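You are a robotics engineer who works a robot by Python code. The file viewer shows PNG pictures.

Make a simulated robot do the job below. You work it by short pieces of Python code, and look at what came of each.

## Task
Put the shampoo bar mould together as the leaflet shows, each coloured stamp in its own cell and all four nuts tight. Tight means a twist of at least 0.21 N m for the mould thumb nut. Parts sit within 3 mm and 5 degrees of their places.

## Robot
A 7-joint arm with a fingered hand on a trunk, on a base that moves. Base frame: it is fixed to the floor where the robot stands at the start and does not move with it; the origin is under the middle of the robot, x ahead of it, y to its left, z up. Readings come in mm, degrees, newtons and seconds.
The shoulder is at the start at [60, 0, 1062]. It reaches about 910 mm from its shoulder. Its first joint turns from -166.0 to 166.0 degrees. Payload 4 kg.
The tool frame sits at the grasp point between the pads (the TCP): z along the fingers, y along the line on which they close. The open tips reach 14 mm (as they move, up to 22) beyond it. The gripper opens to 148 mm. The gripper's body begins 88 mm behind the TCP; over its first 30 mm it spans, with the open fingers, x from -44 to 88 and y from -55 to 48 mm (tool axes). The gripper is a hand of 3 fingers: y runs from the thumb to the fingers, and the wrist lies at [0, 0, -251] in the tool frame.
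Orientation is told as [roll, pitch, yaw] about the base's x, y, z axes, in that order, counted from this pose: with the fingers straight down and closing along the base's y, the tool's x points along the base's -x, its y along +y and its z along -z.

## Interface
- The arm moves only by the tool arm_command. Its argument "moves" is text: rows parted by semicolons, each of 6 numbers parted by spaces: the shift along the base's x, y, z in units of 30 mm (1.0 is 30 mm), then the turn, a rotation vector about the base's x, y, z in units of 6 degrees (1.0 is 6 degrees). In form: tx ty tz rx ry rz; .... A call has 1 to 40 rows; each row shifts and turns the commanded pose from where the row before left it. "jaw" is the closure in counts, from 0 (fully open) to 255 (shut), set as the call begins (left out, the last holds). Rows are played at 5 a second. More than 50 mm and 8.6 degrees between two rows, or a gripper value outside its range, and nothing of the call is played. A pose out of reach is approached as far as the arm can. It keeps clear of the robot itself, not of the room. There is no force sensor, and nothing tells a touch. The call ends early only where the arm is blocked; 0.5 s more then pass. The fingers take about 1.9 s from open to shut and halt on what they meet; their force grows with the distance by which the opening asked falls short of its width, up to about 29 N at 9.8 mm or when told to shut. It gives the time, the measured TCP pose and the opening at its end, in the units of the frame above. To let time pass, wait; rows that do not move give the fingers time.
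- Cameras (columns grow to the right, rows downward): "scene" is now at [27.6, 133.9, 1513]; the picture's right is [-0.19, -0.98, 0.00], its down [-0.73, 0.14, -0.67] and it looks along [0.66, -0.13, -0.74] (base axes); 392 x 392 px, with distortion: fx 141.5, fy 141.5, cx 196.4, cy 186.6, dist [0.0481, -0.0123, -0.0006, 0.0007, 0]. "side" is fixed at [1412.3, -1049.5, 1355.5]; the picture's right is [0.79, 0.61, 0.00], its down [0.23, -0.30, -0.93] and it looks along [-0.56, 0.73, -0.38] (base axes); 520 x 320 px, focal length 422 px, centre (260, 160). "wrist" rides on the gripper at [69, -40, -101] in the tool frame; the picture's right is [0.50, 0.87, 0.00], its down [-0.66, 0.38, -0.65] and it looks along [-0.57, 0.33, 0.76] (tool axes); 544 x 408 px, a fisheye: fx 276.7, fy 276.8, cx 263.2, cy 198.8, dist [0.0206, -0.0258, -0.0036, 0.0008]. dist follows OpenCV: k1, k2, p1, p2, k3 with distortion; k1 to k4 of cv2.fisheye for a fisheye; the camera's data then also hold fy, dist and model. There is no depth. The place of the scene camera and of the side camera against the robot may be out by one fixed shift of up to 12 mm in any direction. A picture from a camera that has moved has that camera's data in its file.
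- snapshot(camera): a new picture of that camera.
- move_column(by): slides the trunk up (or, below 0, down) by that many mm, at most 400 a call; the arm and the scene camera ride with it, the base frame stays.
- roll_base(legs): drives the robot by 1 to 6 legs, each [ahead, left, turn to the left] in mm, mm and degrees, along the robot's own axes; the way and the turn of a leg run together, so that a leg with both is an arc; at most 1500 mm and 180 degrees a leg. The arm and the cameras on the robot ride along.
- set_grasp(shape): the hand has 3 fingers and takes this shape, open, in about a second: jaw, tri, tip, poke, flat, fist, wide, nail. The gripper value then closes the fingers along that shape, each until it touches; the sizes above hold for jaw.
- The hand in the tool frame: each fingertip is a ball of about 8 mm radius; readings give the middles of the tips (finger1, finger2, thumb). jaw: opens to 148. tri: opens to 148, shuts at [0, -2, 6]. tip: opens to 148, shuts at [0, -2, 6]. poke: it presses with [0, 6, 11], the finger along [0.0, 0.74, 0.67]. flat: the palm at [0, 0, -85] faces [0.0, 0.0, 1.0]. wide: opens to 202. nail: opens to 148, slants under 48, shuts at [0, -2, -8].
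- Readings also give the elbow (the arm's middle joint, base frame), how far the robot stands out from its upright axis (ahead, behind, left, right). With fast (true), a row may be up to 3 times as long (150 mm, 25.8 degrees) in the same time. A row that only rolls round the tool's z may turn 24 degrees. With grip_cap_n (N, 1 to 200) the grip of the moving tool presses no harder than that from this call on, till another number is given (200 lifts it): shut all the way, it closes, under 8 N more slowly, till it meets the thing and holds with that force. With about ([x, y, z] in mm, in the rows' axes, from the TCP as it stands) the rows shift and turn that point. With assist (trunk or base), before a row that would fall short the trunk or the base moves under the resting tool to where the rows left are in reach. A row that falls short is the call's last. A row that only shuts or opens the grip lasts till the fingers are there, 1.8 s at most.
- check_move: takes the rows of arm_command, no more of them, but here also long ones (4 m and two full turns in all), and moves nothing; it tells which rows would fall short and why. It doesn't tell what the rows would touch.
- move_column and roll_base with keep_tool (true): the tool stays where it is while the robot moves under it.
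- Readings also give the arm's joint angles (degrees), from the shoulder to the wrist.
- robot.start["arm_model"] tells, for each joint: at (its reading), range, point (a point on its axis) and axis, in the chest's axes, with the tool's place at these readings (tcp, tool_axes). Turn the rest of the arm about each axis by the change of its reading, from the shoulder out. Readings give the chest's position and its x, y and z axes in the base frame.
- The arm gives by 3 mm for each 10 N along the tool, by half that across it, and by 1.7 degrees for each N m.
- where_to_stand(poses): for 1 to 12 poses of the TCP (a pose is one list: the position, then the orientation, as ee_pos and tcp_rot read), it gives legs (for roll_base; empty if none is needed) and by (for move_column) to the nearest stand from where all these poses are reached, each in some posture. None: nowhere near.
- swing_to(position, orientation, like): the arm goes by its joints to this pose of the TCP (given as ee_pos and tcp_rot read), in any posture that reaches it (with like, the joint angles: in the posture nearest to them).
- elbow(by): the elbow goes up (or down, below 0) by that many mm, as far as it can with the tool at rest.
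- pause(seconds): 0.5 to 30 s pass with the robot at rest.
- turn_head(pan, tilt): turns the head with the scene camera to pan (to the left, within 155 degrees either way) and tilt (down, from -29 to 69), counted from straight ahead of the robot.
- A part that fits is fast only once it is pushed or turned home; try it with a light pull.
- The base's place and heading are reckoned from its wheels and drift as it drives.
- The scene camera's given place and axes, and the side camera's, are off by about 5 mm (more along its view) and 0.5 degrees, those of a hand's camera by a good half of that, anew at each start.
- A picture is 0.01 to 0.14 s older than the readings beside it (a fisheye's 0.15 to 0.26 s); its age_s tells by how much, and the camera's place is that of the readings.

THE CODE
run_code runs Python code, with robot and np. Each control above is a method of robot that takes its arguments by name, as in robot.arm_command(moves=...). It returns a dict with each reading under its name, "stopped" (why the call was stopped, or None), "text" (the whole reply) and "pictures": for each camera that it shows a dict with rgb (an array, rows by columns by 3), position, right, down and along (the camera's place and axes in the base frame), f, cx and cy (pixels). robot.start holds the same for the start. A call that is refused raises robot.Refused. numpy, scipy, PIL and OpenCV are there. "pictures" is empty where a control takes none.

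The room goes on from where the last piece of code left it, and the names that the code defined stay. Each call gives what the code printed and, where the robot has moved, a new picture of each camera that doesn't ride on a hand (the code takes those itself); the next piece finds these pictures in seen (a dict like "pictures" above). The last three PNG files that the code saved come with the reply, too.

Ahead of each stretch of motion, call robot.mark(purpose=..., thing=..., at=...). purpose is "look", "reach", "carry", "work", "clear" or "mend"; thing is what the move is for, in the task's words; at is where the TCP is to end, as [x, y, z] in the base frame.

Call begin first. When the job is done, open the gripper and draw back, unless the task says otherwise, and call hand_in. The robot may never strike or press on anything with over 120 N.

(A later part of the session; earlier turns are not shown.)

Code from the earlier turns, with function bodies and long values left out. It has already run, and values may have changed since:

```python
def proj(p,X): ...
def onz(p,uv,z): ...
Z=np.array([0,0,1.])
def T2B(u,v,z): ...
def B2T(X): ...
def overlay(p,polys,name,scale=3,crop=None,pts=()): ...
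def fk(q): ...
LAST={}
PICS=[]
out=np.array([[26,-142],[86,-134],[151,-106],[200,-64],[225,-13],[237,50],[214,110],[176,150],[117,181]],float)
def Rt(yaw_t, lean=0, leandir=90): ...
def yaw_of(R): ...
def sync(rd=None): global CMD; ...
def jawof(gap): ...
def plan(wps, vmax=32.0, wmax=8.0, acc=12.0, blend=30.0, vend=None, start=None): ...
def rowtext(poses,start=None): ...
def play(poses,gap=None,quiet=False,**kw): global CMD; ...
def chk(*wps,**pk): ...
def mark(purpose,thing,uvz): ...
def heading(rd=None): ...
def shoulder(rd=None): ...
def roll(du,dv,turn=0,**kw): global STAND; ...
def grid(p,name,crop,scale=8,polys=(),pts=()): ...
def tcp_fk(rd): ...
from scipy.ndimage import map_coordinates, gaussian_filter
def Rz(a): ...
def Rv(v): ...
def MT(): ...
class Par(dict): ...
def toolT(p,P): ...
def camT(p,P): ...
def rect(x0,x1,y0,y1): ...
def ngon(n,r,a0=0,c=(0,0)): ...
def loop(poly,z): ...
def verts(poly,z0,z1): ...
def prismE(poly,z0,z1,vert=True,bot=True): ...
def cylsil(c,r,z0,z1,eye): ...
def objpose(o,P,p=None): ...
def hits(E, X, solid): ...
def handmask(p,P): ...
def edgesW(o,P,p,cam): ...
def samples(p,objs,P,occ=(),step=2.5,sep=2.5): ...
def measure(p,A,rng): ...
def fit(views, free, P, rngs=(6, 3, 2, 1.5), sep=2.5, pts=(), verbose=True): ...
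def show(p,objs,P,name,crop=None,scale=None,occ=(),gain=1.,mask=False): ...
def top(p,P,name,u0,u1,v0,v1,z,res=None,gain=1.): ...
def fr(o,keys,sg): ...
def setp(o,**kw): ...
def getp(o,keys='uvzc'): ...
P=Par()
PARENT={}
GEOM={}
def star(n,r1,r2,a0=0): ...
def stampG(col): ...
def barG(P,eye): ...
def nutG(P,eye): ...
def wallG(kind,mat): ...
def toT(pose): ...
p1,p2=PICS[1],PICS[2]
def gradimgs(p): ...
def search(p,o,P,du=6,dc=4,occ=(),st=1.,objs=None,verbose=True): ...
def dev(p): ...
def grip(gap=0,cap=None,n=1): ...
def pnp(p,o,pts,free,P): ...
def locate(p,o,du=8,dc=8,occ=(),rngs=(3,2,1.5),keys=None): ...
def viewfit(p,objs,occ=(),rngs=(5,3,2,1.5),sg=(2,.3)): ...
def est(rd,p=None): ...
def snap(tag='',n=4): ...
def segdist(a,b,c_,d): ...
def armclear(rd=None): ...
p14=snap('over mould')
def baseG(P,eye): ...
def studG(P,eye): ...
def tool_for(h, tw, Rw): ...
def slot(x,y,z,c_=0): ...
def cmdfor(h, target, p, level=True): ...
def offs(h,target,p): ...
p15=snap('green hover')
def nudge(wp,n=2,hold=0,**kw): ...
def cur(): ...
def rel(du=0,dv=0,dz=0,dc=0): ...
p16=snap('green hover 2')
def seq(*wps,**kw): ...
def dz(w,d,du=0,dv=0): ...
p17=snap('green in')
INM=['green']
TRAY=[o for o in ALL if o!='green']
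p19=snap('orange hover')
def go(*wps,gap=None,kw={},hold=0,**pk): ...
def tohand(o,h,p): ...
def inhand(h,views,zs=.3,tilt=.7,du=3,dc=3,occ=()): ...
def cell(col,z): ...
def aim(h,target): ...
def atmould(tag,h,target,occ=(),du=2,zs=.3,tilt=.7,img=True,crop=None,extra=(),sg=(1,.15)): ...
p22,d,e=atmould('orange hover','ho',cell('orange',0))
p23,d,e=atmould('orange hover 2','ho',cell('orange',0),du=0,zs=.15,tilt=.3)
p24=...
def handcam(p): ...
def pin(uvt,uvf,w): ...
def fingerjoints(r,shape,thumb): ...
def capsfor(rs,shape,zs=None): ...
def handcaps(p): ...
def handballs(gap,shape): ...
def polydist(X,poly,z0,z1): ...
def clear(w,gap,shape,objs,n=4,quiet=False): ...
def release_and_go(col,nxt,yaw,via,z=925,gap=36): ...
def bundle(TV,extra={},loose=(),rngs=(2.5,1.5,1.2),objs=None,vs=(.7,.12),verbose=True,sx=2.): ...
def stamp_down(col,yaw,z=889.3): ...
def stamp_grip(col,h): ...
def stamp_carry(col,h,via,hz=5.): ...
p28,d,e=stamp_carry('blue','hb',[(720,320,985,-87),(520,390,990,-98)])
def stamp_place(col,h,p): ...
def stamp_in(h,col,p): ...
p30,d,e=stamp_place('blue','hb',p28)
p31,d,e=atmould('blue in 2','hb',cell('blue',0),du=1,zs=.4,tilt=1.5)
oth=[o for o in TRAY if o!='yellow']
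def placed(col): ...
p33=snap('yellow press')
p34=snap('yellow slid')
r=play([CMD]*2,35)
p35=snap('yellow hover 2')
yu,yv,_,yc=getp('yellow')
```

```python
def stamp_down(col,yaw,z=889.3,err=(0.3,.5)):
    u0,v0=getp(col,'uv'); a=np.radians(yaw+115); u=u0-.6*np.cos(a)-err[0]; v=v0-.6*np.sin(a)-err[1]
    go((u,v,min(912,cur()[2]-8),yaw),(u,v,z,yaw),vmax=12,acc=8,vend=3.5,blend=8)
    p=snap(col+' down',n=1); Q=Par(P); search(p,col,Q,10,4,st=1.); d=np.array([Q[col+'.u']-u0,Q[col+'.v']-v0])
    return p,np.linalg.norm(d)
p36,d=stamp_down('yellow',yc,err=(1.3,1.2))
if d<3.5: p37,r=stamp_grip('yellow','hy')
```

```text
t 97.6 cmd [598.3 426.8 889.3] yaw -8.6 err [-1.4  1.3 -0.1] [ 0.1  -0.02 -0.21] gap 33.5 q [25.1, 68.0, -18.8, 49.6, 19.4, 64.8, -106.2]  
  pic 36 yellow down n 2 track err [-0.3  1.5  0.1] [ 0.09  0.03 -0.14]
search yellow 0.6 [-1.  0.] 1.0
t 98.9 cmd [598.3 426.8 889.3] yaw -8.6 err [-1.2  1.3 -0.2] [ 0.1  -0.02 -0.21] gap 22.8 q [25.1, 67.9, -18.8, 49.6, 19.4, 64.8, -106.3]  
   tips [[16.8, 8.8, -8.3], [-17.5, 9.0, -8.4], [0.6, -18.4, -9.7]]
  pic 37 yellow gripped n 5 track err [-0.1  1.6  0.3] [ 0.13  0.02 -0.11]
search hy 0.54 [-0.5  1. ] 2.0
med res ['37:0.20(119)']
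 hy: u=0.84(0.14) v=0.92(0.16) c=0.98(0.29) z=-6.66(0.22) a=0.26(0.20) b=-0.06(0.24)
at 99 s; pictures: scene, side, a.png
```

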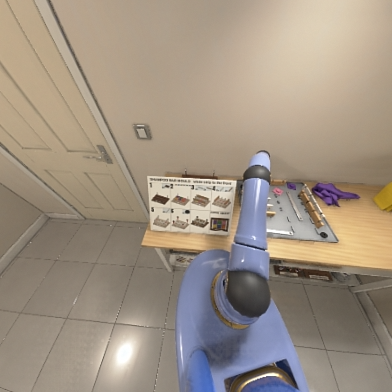

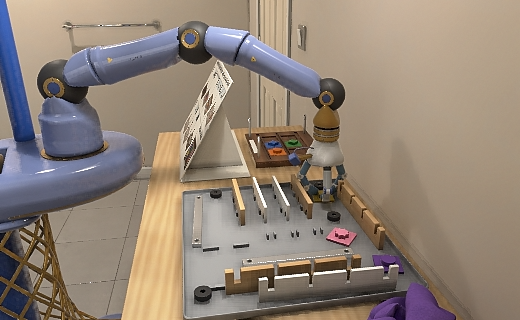

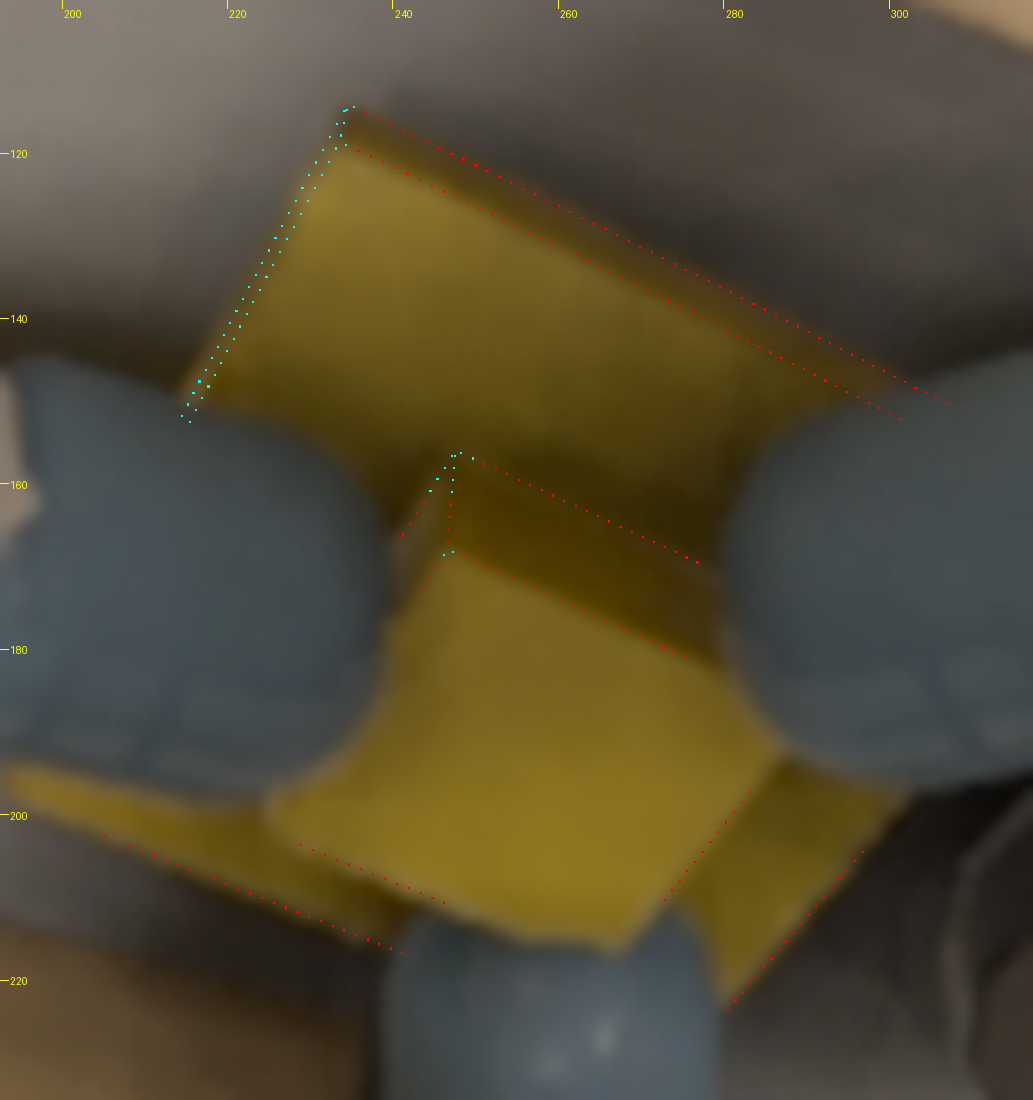

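```python
X_=onz(camT(p24,P),[(216.5,34),(227,69),(493.5,39),(492.5,10)],899.1); tb,Rb=objpose('base',P); print((X_-tb)@Rb)
def stripG(P,eye): return loop(rect(-P['mb.wl']/2,P['mb.wl']/2,-P['mb.wy']-P['mb.ww']/2,-P['mb.wy']+P['mb.ww']/2),0.1),[]
GEOM['strip']=stripG; PARENT['strip']='base'; setp('mb',wl=120,ww=14,wy=95,pd=4.7,sr=3.5)
MV=[(p14,[]),(p15,[]),(p16,[]),(p17,[]),(p22,['green']),(p23,['green']),(p24,['green']),(p28,['green','orange']),(p29,['green','orange']),(p30,['green','orange']),(p31,['green','orange'])]
HELD={14:'hg',15:'hg',16:'hg',17:'hg',22:'ho',23:'ho',24:'ho',28:'hb',29:'hb',30:'hb',31:'hb'}
show(p31,['base','studs','strip'],P,'a.png',crop=(100,0,400,260),gain=1.6,occ=['hb']+INM[:2])
show(p24,['base','studs','strip'],P,'b.png',crop=(0,0,300,260),gain=1.6,occ=['ho'])
```

```text
[[  60.64 -103.81    0.2 ]
 [  61.02  -89.27    0.22]
 [ -61.33  -89.4    -0.35]
 [ -61.7  -104.13   -0.37]]
Traceback (most recent call last):
  File "code62", line 5, in <module>
    MV=[(p14,[]),(p15,[]),(p16,[]),(p17,[]),(p22,['green']),(p23,['green']),(p24,['green']),(p28,['green','orange']),(p29,['green','orange']),(p30,['green','orange']),(p31,['green','orange'])]
                                                                                                                      ^^^
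NameError: name 'p29' is not defined
at 99 s; pictures: none, as the robot has not moved
```

```python
p29=PICS[29]; setp('mb',wl=122.3,ww=14.6,wy=96.6)
MV=[(p14,[]),(p15,[]),(p16,[]),(p17,[]),(p22,['green']),(p23,['green']),(p24,['green']),(p28,['green','orange']),(p29,['green','orange']),(p30,['green','orange']),(p31,['green','orange'])]
HELD={14:'hg',15:'hg',16:'hg',17:'hg',22:'ho',23:'ho',24:'ho',28:'hb',29:'hb',30:'hb',31:'hb'}
def mbundle(MV,extra={},rngs=(3,2,1.5,1.2),sep=3.2):
    free={**fr('base','uvzc',3),**fr('base','ab',.2),**fr('mb','l w pw px py gl gy gn gw sx sy sh wl ww wy',1),**fr('mb','pd gd sr',.5)}; prior0={}
    for q,_ in MV:
        n='v%d'%q['id']; free.update(fr(n,'uvz',.8)); free.update(fr(n,'abc',.12)); prior0.update({n+'.'+x:0. for x in 'uvzabc'})
    free.update(extra)
    return fit([(q,['base','studs','strip']+l,[HELD[q['id']]] if q['id'] in HELD else []) for q,l in MV],free,P,rngs=rngs,prior0=prior0,sep=sep)
for q,l in MV:
    setp('v%d'%q['id'],a=0,b=0,c=0)
mbundle(MV,{**fr('X','abc',.1),**fr('X','xy',.6),**fr('green','uvzc',1),**fr('orange','uvzc',1)},rngs=(4,2.5,1.5,1.2))
show(p31,['base','studs','strip'],P,'a.png',crop=(100,0,400,260),gain=1.6,occ=['hb']+INM[:2])
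show(p24,['base','studs','strip'],P,'b.png',crop=(0,0,300,260),gain=1.6,occ=['ho'])
```

```text
med res ['14:0.20(969)', '15:0.14(1133)', '16:0.13(1326)', '17:0.13(1481)', '22:0.12(1346)', '23:0.15(1484)', '24:0.14(1504)', '28:0.18(1152)', '29:0.17(1127)', '30:0.16(1124)', '31:0.18(1166)']
 base: u=255.27(0.42) v=403.16(0.42) z=899.52(0.33) c=-0.21(0.10) a=0.03(0.06) b=0.11(0.06)
 mb: l=262.32(0.48) w=217.16(0.40) pw=50.50(0.09) px=64.51(0.12) py=32.23(0.06) gl=238.87(0.45) gy=66.43(0.12) gn=6.98(0.03) gw=11.27(0.03) sx=98.97(0.18) sy=94.79(0.17) sh=67.24(0.14) wl=121.20(0.24) ww=14.27(0.03) wy=95.77(0.18) pd=4.82(0.03) gd=4.51(0.07) sr=3.94(0.02)
 v14: u=0.56(0.29) v=0.23(0.29) z=0.21(0.26) a=0.02(0.05) b=-0.08(0.05) c=0.05(0.04)
 v15: u=-0.59(0.29) v=-0.37(0.29) z=-0.17(0.25) a=-0.08(0.05) b=0.04(0.05) c=0.13(0.04)
 v16: u=-0.27(0.29) v=0.31(0.29) z=0.42(0.25) a=-0.07(0.05) b=0.06(0.04) c=-0.25(0.04)
 v17: u=0.22(0.29) v=-0.12(0.29) z=0.72(0.25) a=0.04(0.05) b=0.02(0.04) c=0.08(0.04)
 v22: u=0.69(0.30) v=-0.33(0.30) z=0.70(0.25) a=0.02(0.05) b=-0.02(0.05) c=0.03(0.04)
 v23: u=-0.11(0.30) v=-0.19(0.30) z=-1.28(0.25) a=-0.04(0.05) b=0.05(0.05) c=0.08(0.04)
 v24: u=0.98(0.30) v=-0.09(0.30) z=0.12(0.25) a=0.04(0.05) b=0.04(0.05) c=0.09(0.04)
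 v28: u=0.14(0.35) v=-0.31(0.35) z=-0.80(0.24) a=0.03(0.06) b=-0.06(0.05) c=0.08(0.04)
 v29: u=-1.25(0.35) v=0.66(0.35) z=0.49(0.24) a=0.02(0.06) b=0.01(0.05) c=-0.38(0.04)
 v30: u=-0.11(0.35) v=0.52(0.34) z=-0.34(0.24) a=-0.03(0.05) b=-0.15(0.05) c=0.05(0.04)
 v31: u=-0.32(0.35) v=-0.20(0.34) z=-0.10(0.24) a=0.01(0.05) b=0.14(0.05) c=0.05(0.04)
 X: a=-0.11(0.06) b=0.13(0.08) c=-0.08(0.08) x=2.29(0.40) y=0.12(0.40)
 green: u=-0.90(0.09) v=31.85(0.12) z=-3.88(0.15) c=0.00(0.53)
 orange: u=64.19(0.56) v=-32.61(0.12) z=-4.17(0.40) c=0.32(0.34)
at 99 s; pictures: a.png, b.png
```

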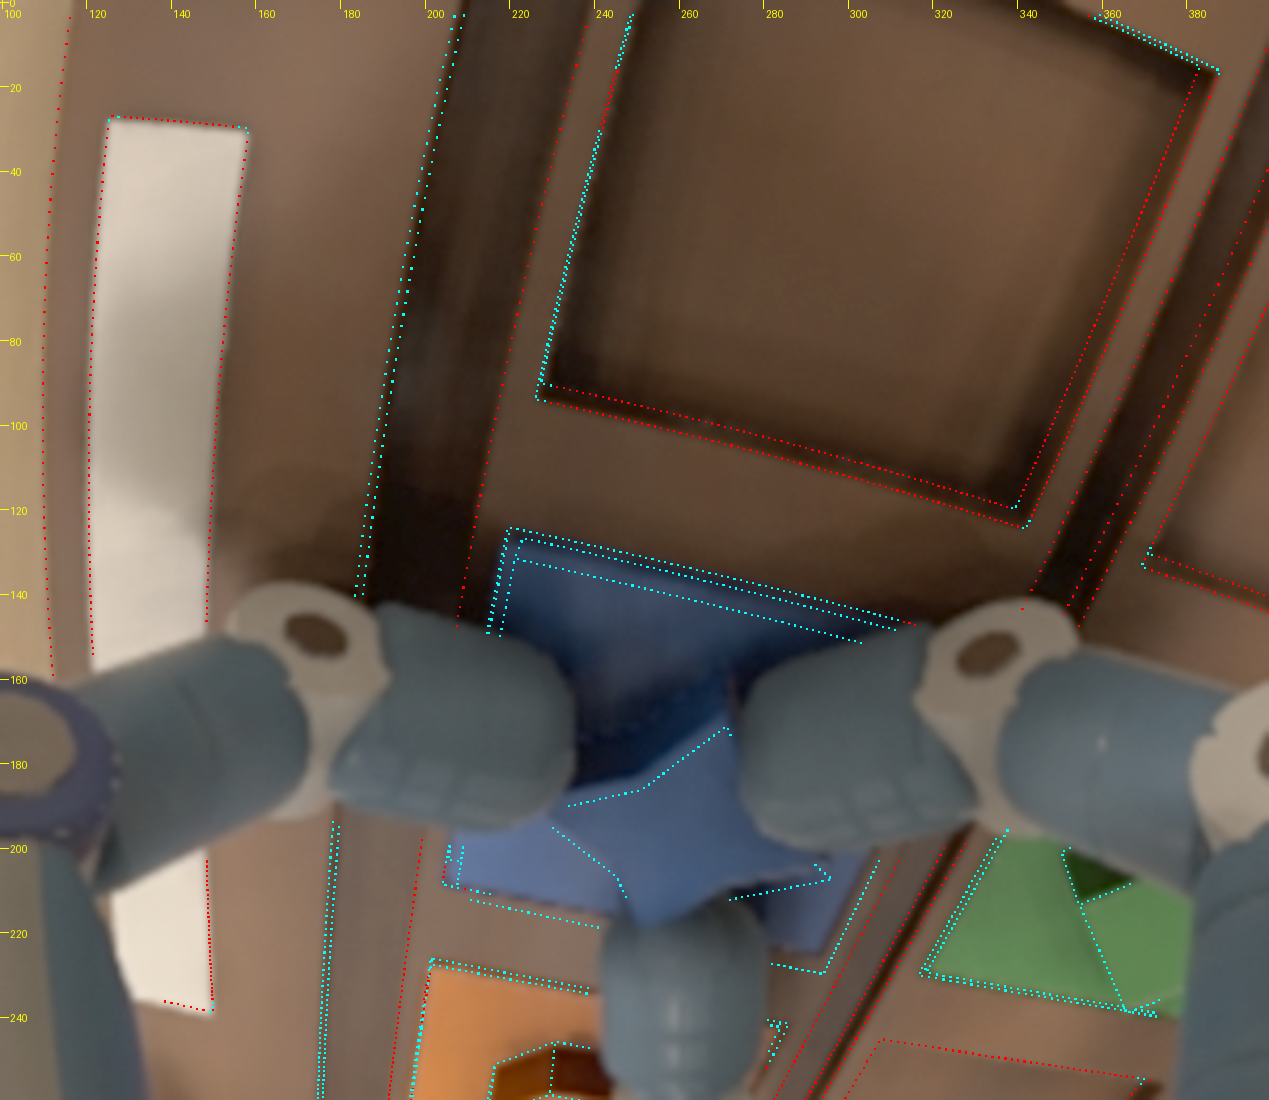

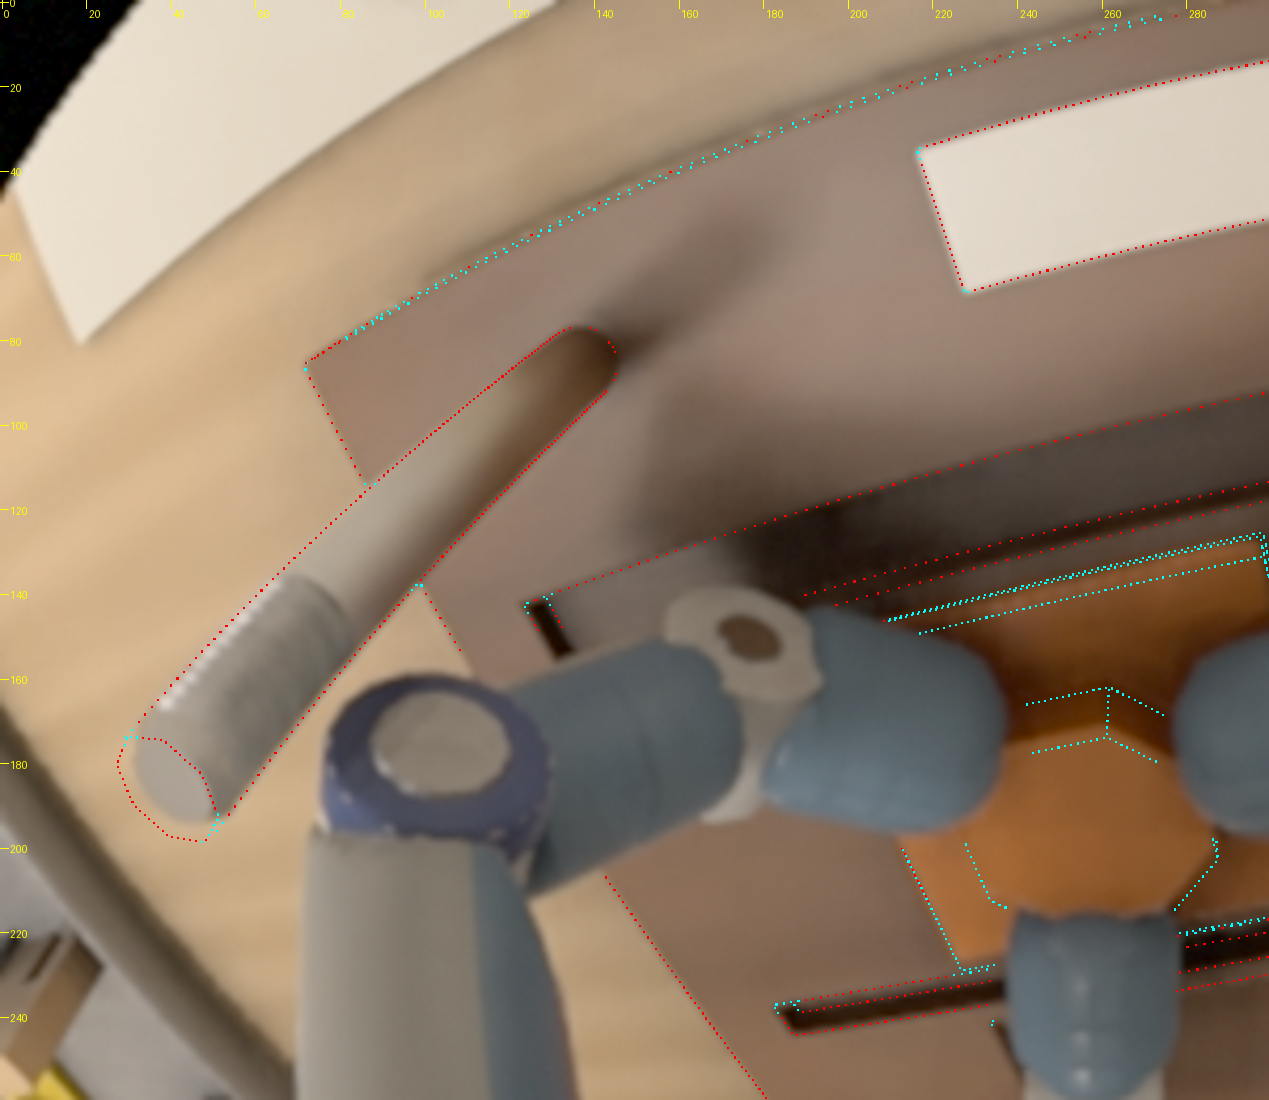

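```python
setp('mb',sh=66.3); setp('base',a=0,b=0); TRAY.remove('yellow')
inhand('hy',[p37],zs=.2,tilt=.3,du=2,dc=1); P['hy.c']+=90
def atmould(tag,h,target,occ=(),du=2,zs=.3,tilt=.7,img=True,crop=None,extra=(),sg=(1,.15)):
    p=snap(tag); n='v%d'%p['id']
    fit([(p,['base','studs','strip']+list(extra),[h]+INM)],{**fr(n,'uvz',sg[0]),**fr(n,'ab',sg[1]),**fr(n,'c',.3)},P,rngs=(4,2.5,1.5,1.2),sep=3.2,prior0={n+'.'+x:0. for x in 'uvzabc'})
    inhand(h,[p],zs=zs,tilt=tilt,du=du,dc=1.5,occ=['base']+INM); d,e=offs(h,target,p); HELD[p['id']]=h
    if img: show(p,['base','studs','strip',h]+INM,P,'a.png',crop=(0,0,544,340),gain=1.5); show(p,[h],P,'b.png',occ=['base']+INM,crop=crop,gain=1.5)
    return p,d,e
p38,d,e=stamp_carry('yellow','hy',[(560,425,990,-20),(400,410,990,-55)])
```

```text
search hy 0.57 [ 0.5 -1. ] 0.75
med res ['37:0.16(119)']
 hy: u=1.63(0.12) v=0.10(0.13) c=0.94(0.28) z=-6.52(0.17) a=0.26(0.18) b=-0.11(0.23)
[190.6 372.8 911. ] -91.1
   clear [(5.8, 'blue', 'f1.2'), (13.7, 'green', 'f1.1'), (20.1, 'studs', 'f2.0'), (56.3, 'orange', 'f1.1')]
t 104.1 cmd [190.6 372.8 911. ] yaw -91.1 err [-0.3  2.6 -0.8] [ 0.11  0.4  -0.15] gap 22.7 q [-23.8, 61.6, -34.6, 65.6, 34.6, 62.3, 5.0]  
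   elbow [ 234.   77. 1283.] axis distance to leaflet top: upper 203 fore 69 hand 148
[[16.8, 8.8, -8.3], [-17.5, 9.0, -8.4], [0.6, -18.4, -9.7]]
  pic 38 yellow hover n 5 track err [ 0.1  2.3 -1.2] [0.09 0.31 0.  ]
med res ['38:0.16(810)']
 v38: u=-1.23(0.04) v=-0.73(0.02) z=-0.01(0.07) a=0.03(0.03) b=-0.20(0.03) c=0.13(0.02)
search hy 0.62 [-0.5  0. ] 0.375
med res ['38:0.16(82)']
 hy: u=1.50(0.14) v=-0.42(0.20) c=90.53(0.32) z=-6.37(0.24) a=-0.26(0.27) b=-0.23(0.34)
   offset [-1.61  1.69  3.94] rot [-0.11  0.37 -0.28]
at 104 s; pictures: scene, side, a.png, b.png
```

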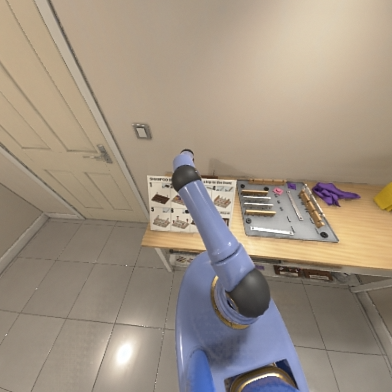

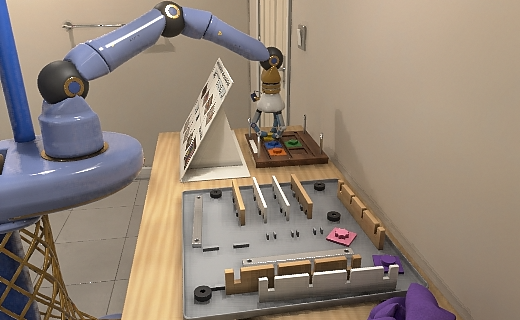

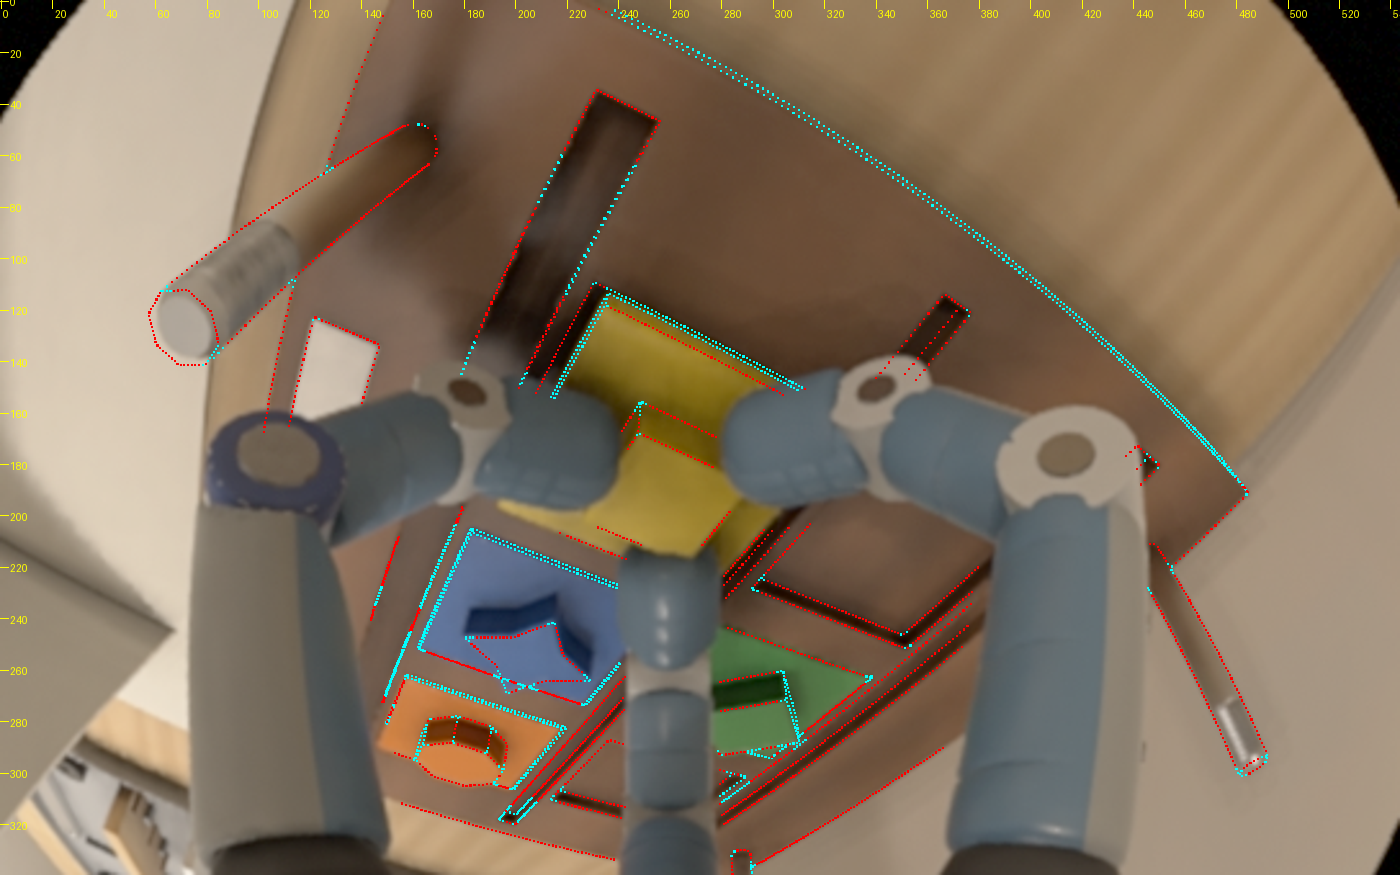

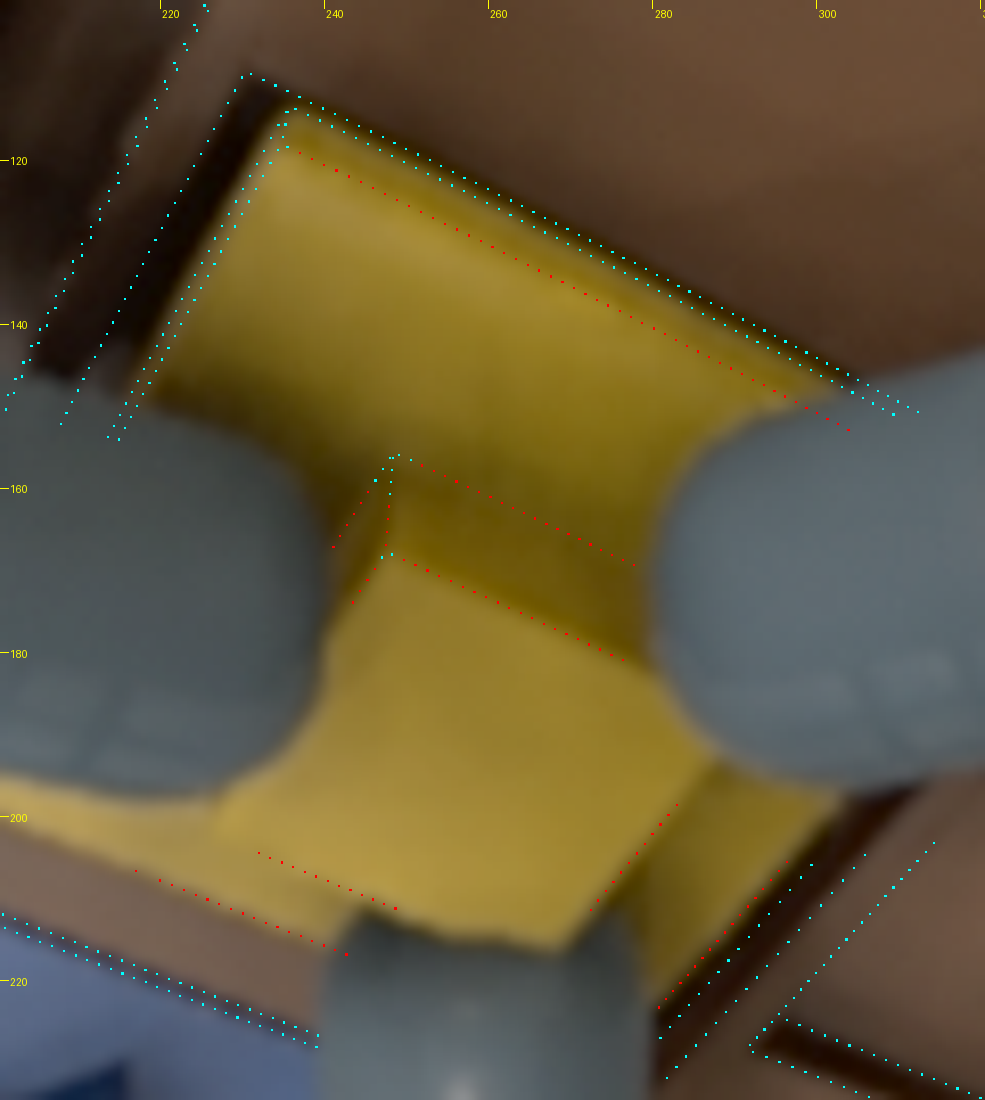

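```python
P['hy.u']+=.25
p40,d,e=stamp_place('yellow','hy',p38); armclear()
```

```text
t 104.8 cmd [192.2 371.3 909.1] yaw -90.9 err [ 0.1  0.7 -0.2] [ 0.11  0.4  -0.43] gap 22.7 q [-24.0, 61.2, -34.6, 66.8, 34.6, 61.7, 4.7]  
  pic 39 yellow hover 2 n 5 track err [ 0.8  1.4 -0.6] [ 0.05  0.23 -0.32]
med res ['39:0.19(825)']
 v39: u=-1.90(0.04) v=-0.50(0.02) z=-0.53(0.07) a=0.09(0.03) b=-0.07(0.03) c=0.21(0.02)
med res ['39:0.20(110)']
 hy: u=1.50(0.11) v=-0.56(0.10) c=90.62(0.26) z=-6.28(0.13) a=-0.36(0.20) b=-0.21(0.25)
   offset [-0.17 -0.35  2.17] rot [-0.06  0.53 -0.15]
t 105.9 cmd [192.4 371.7 902.1] yaw -90.7 err [-1.5  0.3  1.4] [-0.   -0.1   0.12] gap 22.7 q [-24.0, 61.9, -34.4, 66.4, 34.5, 61.3, 4.7]  
[[16.8, 8.8, -8.3], [-17.5, 9.0, -8.4], [0.6, -18.4, -9.7]]
  pic 40 yellow in n 5 track err [-0.4  1.1  0.6] [ 0.06 -0.06  0.01]
med res ['40:0.18(816)']
 v40: u=-0.91(0.04) v=-0.27(0.02) z=-0.44(0.06) a=0.15(0.03) b=-0.13(0.03) c=0.04(0.02)
med res ['40:0.15(83)']
 hy: u=1.58(0.15) v=-0.36(0.21) c=90.81(0.30) z=-6.42(0.27) a=-0.46(0.28) b=-0.54(0.36)
   offset [ 0.08 -0.2  -3.6 ] rot [-0.32  0.28  0.35]
   elbow [ 232.   76. 1282.] axis distance to leaflet top: upper 202 fore 64 hand 146
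at 106 s; pictures: scene, side, a.png, b.png
```

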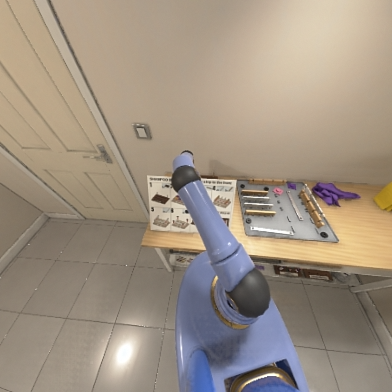

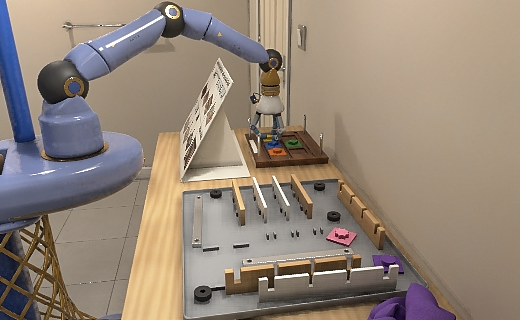

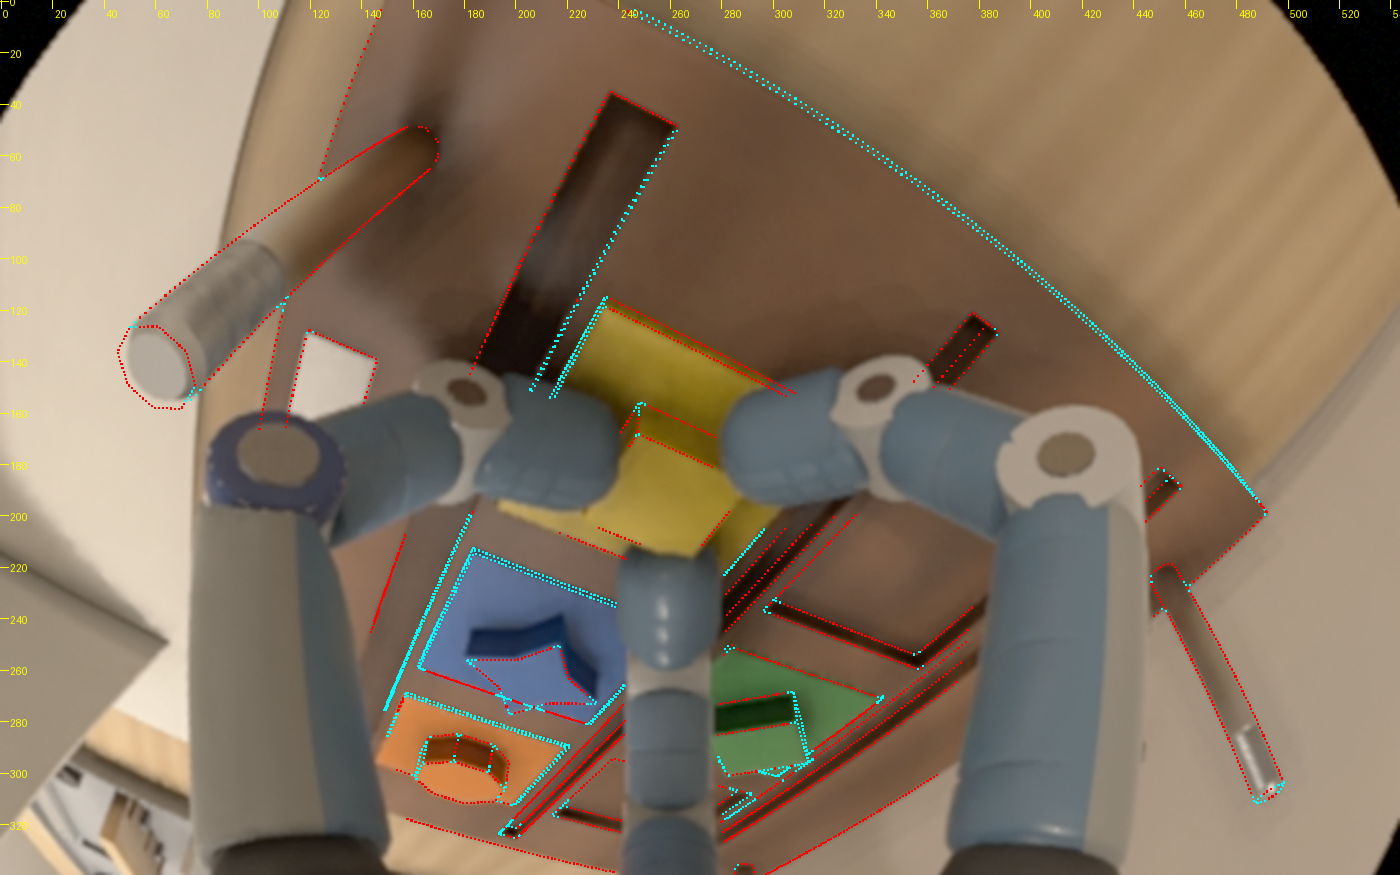

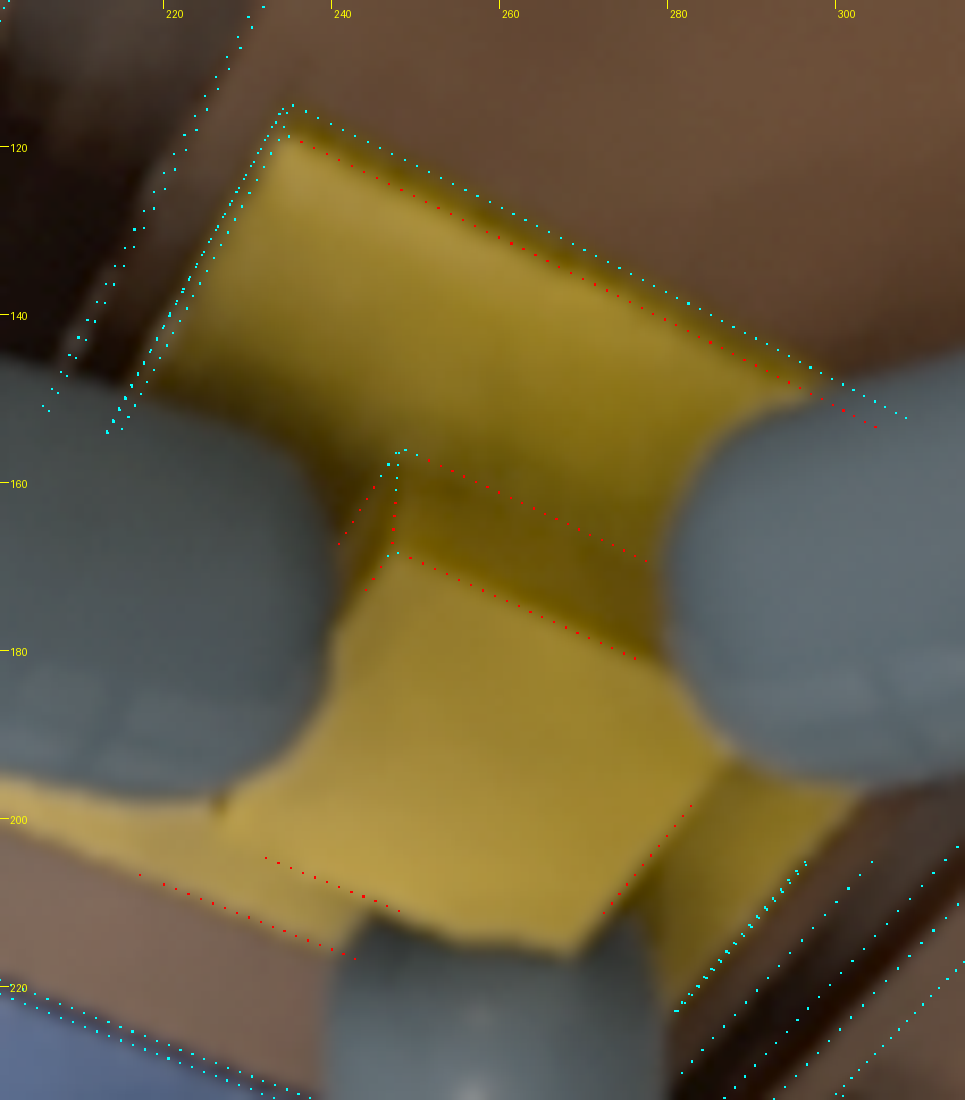

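```python
for col in('pink','purple'):
    u,v,_,c_=getp(col); oth=[o for o in TRAY if o!=col]; print(col,u,v,c_)
    for y in range(-120,0,8):
        res=clear((u,v,890.3,y),34,'nail',oth,quiet=True); print('  ',y,res[:3])
for col in('pink','purple'):
    t,_=cell(col,0); print(col,t)
    for y in range(-135,16,15):
        res=clear((t[0],t[1],902,y),34,'nail',['studs']+INM+['yellow'],quiet=True); print('  ',y,res[:2])
```

```text
pink 780.8965425813017 412.69194353058464 48.56911094982071
   -120 [(-3.5, 'lA', 'f0.1'), (-1.9, 'pin', 'f2.2'), (4.0, 'pin', 'f2.1')]
   -112 [(0.2, 'lA', 'f0.1'), (0.5, 'pin', 'f2.2'), (3.1, 'pin', 'f2.1')]
   -104 [(4.4, 'pin', 'f2.2'), (4.6, 'lA', 'f0.0'), (5.7, 'pin', 'f2.1')]
   -96 [(8.9, 'pin', 'f2.2'), (10.3, 'lA', 'f0.0'), (10.4, 'pin', 'f2.1')]
   -88 [(13.2, 'pin', 'f2.2'), (15.1, 'lA', 'f1.0'), (15.3, 'pin', 'f2.2')]
   -80 [(8.6, 'lA', 'f1.0'), (11.9, 'nut3', 'f0.1'), (17.2, 'pin', 'f2.2')]
   -72 [(3.2, 'lA', 'f1.0'), (9.7, 'nut3', 'f0.1'), (20.9, 'pin', 'f2.2')]
   -64 [(0.1, 'lA', 'f1.1'), (9.3, 'nut3', 'f0.1'), (24.6, 'pin', 'f2.2')]
   -56 [(-4.5, 'lA', 'f1.1'), (10.8, 'nut3', 'f0.1'), (19.7, 'barB', 'f2.1')]
   -48 [(-7.6, 'lA', 'f1.1'), (13.8, 'nut3', 'f0.1'), (15.3, 'barB', 'f2.1')]
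   -40 [(-8.4, 'lA', 'f1.1'), (11.7, 'barB', 'f2.1'), (12.4, 'pin', 'f0.2')]
   -32 [(-8.5, 'lA', 'f1.1'), (7.5, 'pin', 'f0.2'), (9.0, 'barB', 'f2.1')]
   -24 [(-8.5, 'lA', 'f1.1'), (3.2, 'pin', 'f0.2'), (7.1, 'barB', 'f2.1')]
   -16 [(-8.4, 'lA', 'f1.1'), (0.2, 'pin', 'f0.2'), (5.9, 'barB', 'f2.1')]
   -8 [(-6.9, 'lA', 'f1.1'), (-1.4, 'pin', 'f0.2'), (5.4, 'barB', 'f2.1')]
purple 884.8232008711956 465.447860871071 -14.730328327072083
   -120 [(0.4, 'rim', 'f0.2'), (6.2, 'lW', 'f1.1'), (12.2, 'WALL', 'f0.0')]
   -112 [(2.0, 'rim', 'f0.2'), (13.9, 'lW', 'f1.1'), (16.5, 'barB', 'f2.1')]
   -104 [(4.2, 'rim', 'f0.1'), (16.2, 'lA', 'f0.2'), (20.6, 'barB', 'f2.1')]
   -96 [(7.5, 'rim', 'f0.1'), (10.0, 'lA', 'f0.1'), (16.8, 'lB', 'f2.0')]
   -88 [(3.1, 'lA', 'f0.1'), (9.1, 'lB', 'f2.0'), (9.5, 'rim', 'f1.1')]
   -80 [(-4.1, 'lA', 'f0.1'), (3.2, 'lB', 'f2.0'), (5.7, 'rim', 'f1.1')]
   -72 [(-8.5, 'lA', 'f0.1'), (2.4, 'lB', 'f2.0'), (3.2, 'rim', 'f1.1')]
   -64 [(-8.5, 'lA', 'f0.1'), (1.1, 'rim', 'f1.2'), (4.9, 'lB', 'f2.0')]
   -56 [(-2.1, 'lA', 'f0.1'), (-0.1, 'rim', 'f1.2'), (9.5, 'lB', 'f2.0')]
   -48 [(-0.8, 'rim', 'f1.2'), (4.8, 'lA', 'f0.1'), (7.0, 'WALL', 'f1.0')]
   -40 [(-1.1, 'rim', 'f1.2'), (2.5, 'lW', 'f2.0'), (5.0, 'WALL', 'f1.0')]
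   -32 [(-1.3, 'rim', 'f1.2'), (-0.9, 'lW', 'f2.1'), (4.1, 'WALL', 'f1.0')]
   -24 [(-4.5, 'lW', 'f2.1'), (-1.2, 'rim', 'f1.2'), (4.4, 'WALL', 'f1.0')]
   -16 [(-7.1, 'lW', 'f2.1'), (-0.9, 'rim', 'f1.2'), (5.9, 'WALL', 'f1.0')]
   -8 [(-1.7, 'lW', 'f2.1'), (-0.5, 'rim', 'f1.2'), (8.5, 'WALL', 'f1.0')]
pink [319.9  435.15 899.52]
   -135 [(9.7, 'orange', 'f2.2'), (10.0, 'green', 'f2.2')]
   -120 [(6.1, 'orange', 'f2.2'), (15.4, 'blue', 'f2.1')]
   -105 [(3.3, 'orange', 'f2.1'), (9.9, 'green', 'f0.2')]
   -90 [(0.7, 'orange', 'f2.1'), (6.1, 'green', 'f0.2')]
   -75 [(3.9, 'orange', 'f2.1'), (4.8, 'green', 'f0.2')]
   -60 [(-2.9, 'studs', 'f1.0'), (-1.1, 'green', 'f0.1')]
   -45 [(4.8, 'green', 'f0.2'), (5.9, 'studs', 'f1.0')]
   -30 [(6.1, 'green', 'f0.2'), (15.2, 'blue', 'f0.1')]
   -15 [(9.7, 'orange', 'f0.2'), (10.0, 'green', 'f0.2')]
   0 [(6.1, 'orange', 'f0.2'), (15.4, 'blue', 'f0.1')]
   15 [(3.3, 'orange', 'f0.1'), (9.9, 'green', 'f1.2')]
purple [190.88 435.63 899.52]
   -135 [(3.7, 'green', 'f1.1'), (5.5, 'studs', 'f0.0')]
   -120 [(-2.8, 'studs', 'f0.0'), (-1.8, 'green', 'f1.1')]
   -105 [(4.3, 'green', 'f1.2'), (8.1, 'studs', 'f0.0')]
   -90 [(5.5, 'green', 'f1.2'), (23.8, 'studs', 'f0.0')]
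   -75 [(9.0, 'green', 'f1.2'), (23.5, 'blue', 'f2.2')]
   -60 [(15.2, 'blue', 'f2.1'), (15.9, 'green', 'f2.2')]
   -45 [(8.6, 'green', 'f2.2'), (11.3, 'blue', 'f2.1')]
   -30 [(5.4, 'green', 'f2.2'), (15.4, 'blue', 'f2.1')]
   -15 [(3.7, 'green', 'f2.1'), (5.5, 'studs', 'f1.0')]
   0 [(-2.8, 'studs', 'f1.0'), (-1.8, 'green', 'f2.1')]
   15 [(4.3, 'green', 'f2.2'), (8.1, 'studs', 'f1.0')]
at 106 s; pictures: none, as the robot has not moved
```

```python
def edge_v(p,us,z,v0,v1):
    cam=camT(p,P); out=[]
    for u in us:
        vs=np.arange(v0,v1,.25); X=np.array([[u+du,v,z] for du in(-6,-3,0,3,6) for v in vs]); uv=proj(cam,X)
        a=np.stack([map_coordinates(p['rgb'][...,c_].astype(float),[uv[:,1],uv[:,0]],order=1) for c_ in range(3)],-1).reshape(5,-1,3).mean(0)
        g=np.gradient(gaussian_filter(a[:,0]-a[:,2],2)); out.append(round(vs[np.abs(g).argmax()],1))
    return out
print(edge_v(p19,range(760,960,40),880,-25,25)); print(edge_v(p1,range(150,760,75),880,-25,25))
q=seen['scene']; sq=dict(q)
cp=np.array(LAST['chest position']); CA=np.array(LAST['chest axes'])
polys=[(np.array([T2B(u,v,875) for u in np.linspace(200,700,30)]),cc) for v,cc in((0,'red'),(-20,'lime'))]+[(np.array([cp+CA[0]*x+CA[1]*y+Z*-225 for x,y in out]),'cyan')]
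overlay(q,polys,'a.png',10,(170,220,290,300))
print(B2T(np.array([cp+CA[0]*x+CA[1]*y for x,y in out]))[:,:2].round(1).tolist())
polys=[(np.array([cp+CA[0]*x+CA[1]*y+Z*dz_ for x,y in out]),cc) for dz_,cc in ((-230,'lime'),(-260,'cyan'))]+[(np.array([T2B(u,0,880) for u in (0,900)]),'red')]
overlay(seen['side'],polys,'b.png',10,(80,120,200,230))
```

```text
[np.float64(-25.0), np.float64(6.0), np.float64(-2.8), np.float64(-3.0), np.float64(-3.0)]
[np.float64(-7.0), np.float64(-7.0), np.float64(-6.2), np.float64(-7.2), np.float64(-7.2), np.float64(-7.8), np.float64(-8.0), np.float64(-8.8), np.float64(1.8)]
[[562.1, -168.7], [537.9, -113.3], [493.1, -58.5], [439.2, -22.9], [383.3, -12.9], [319.4, -18.8], [268.1, -57.4], [240.1, -104.9], [226.5, -170.2]]
at 106 s; pictures: a.png, b.png
```

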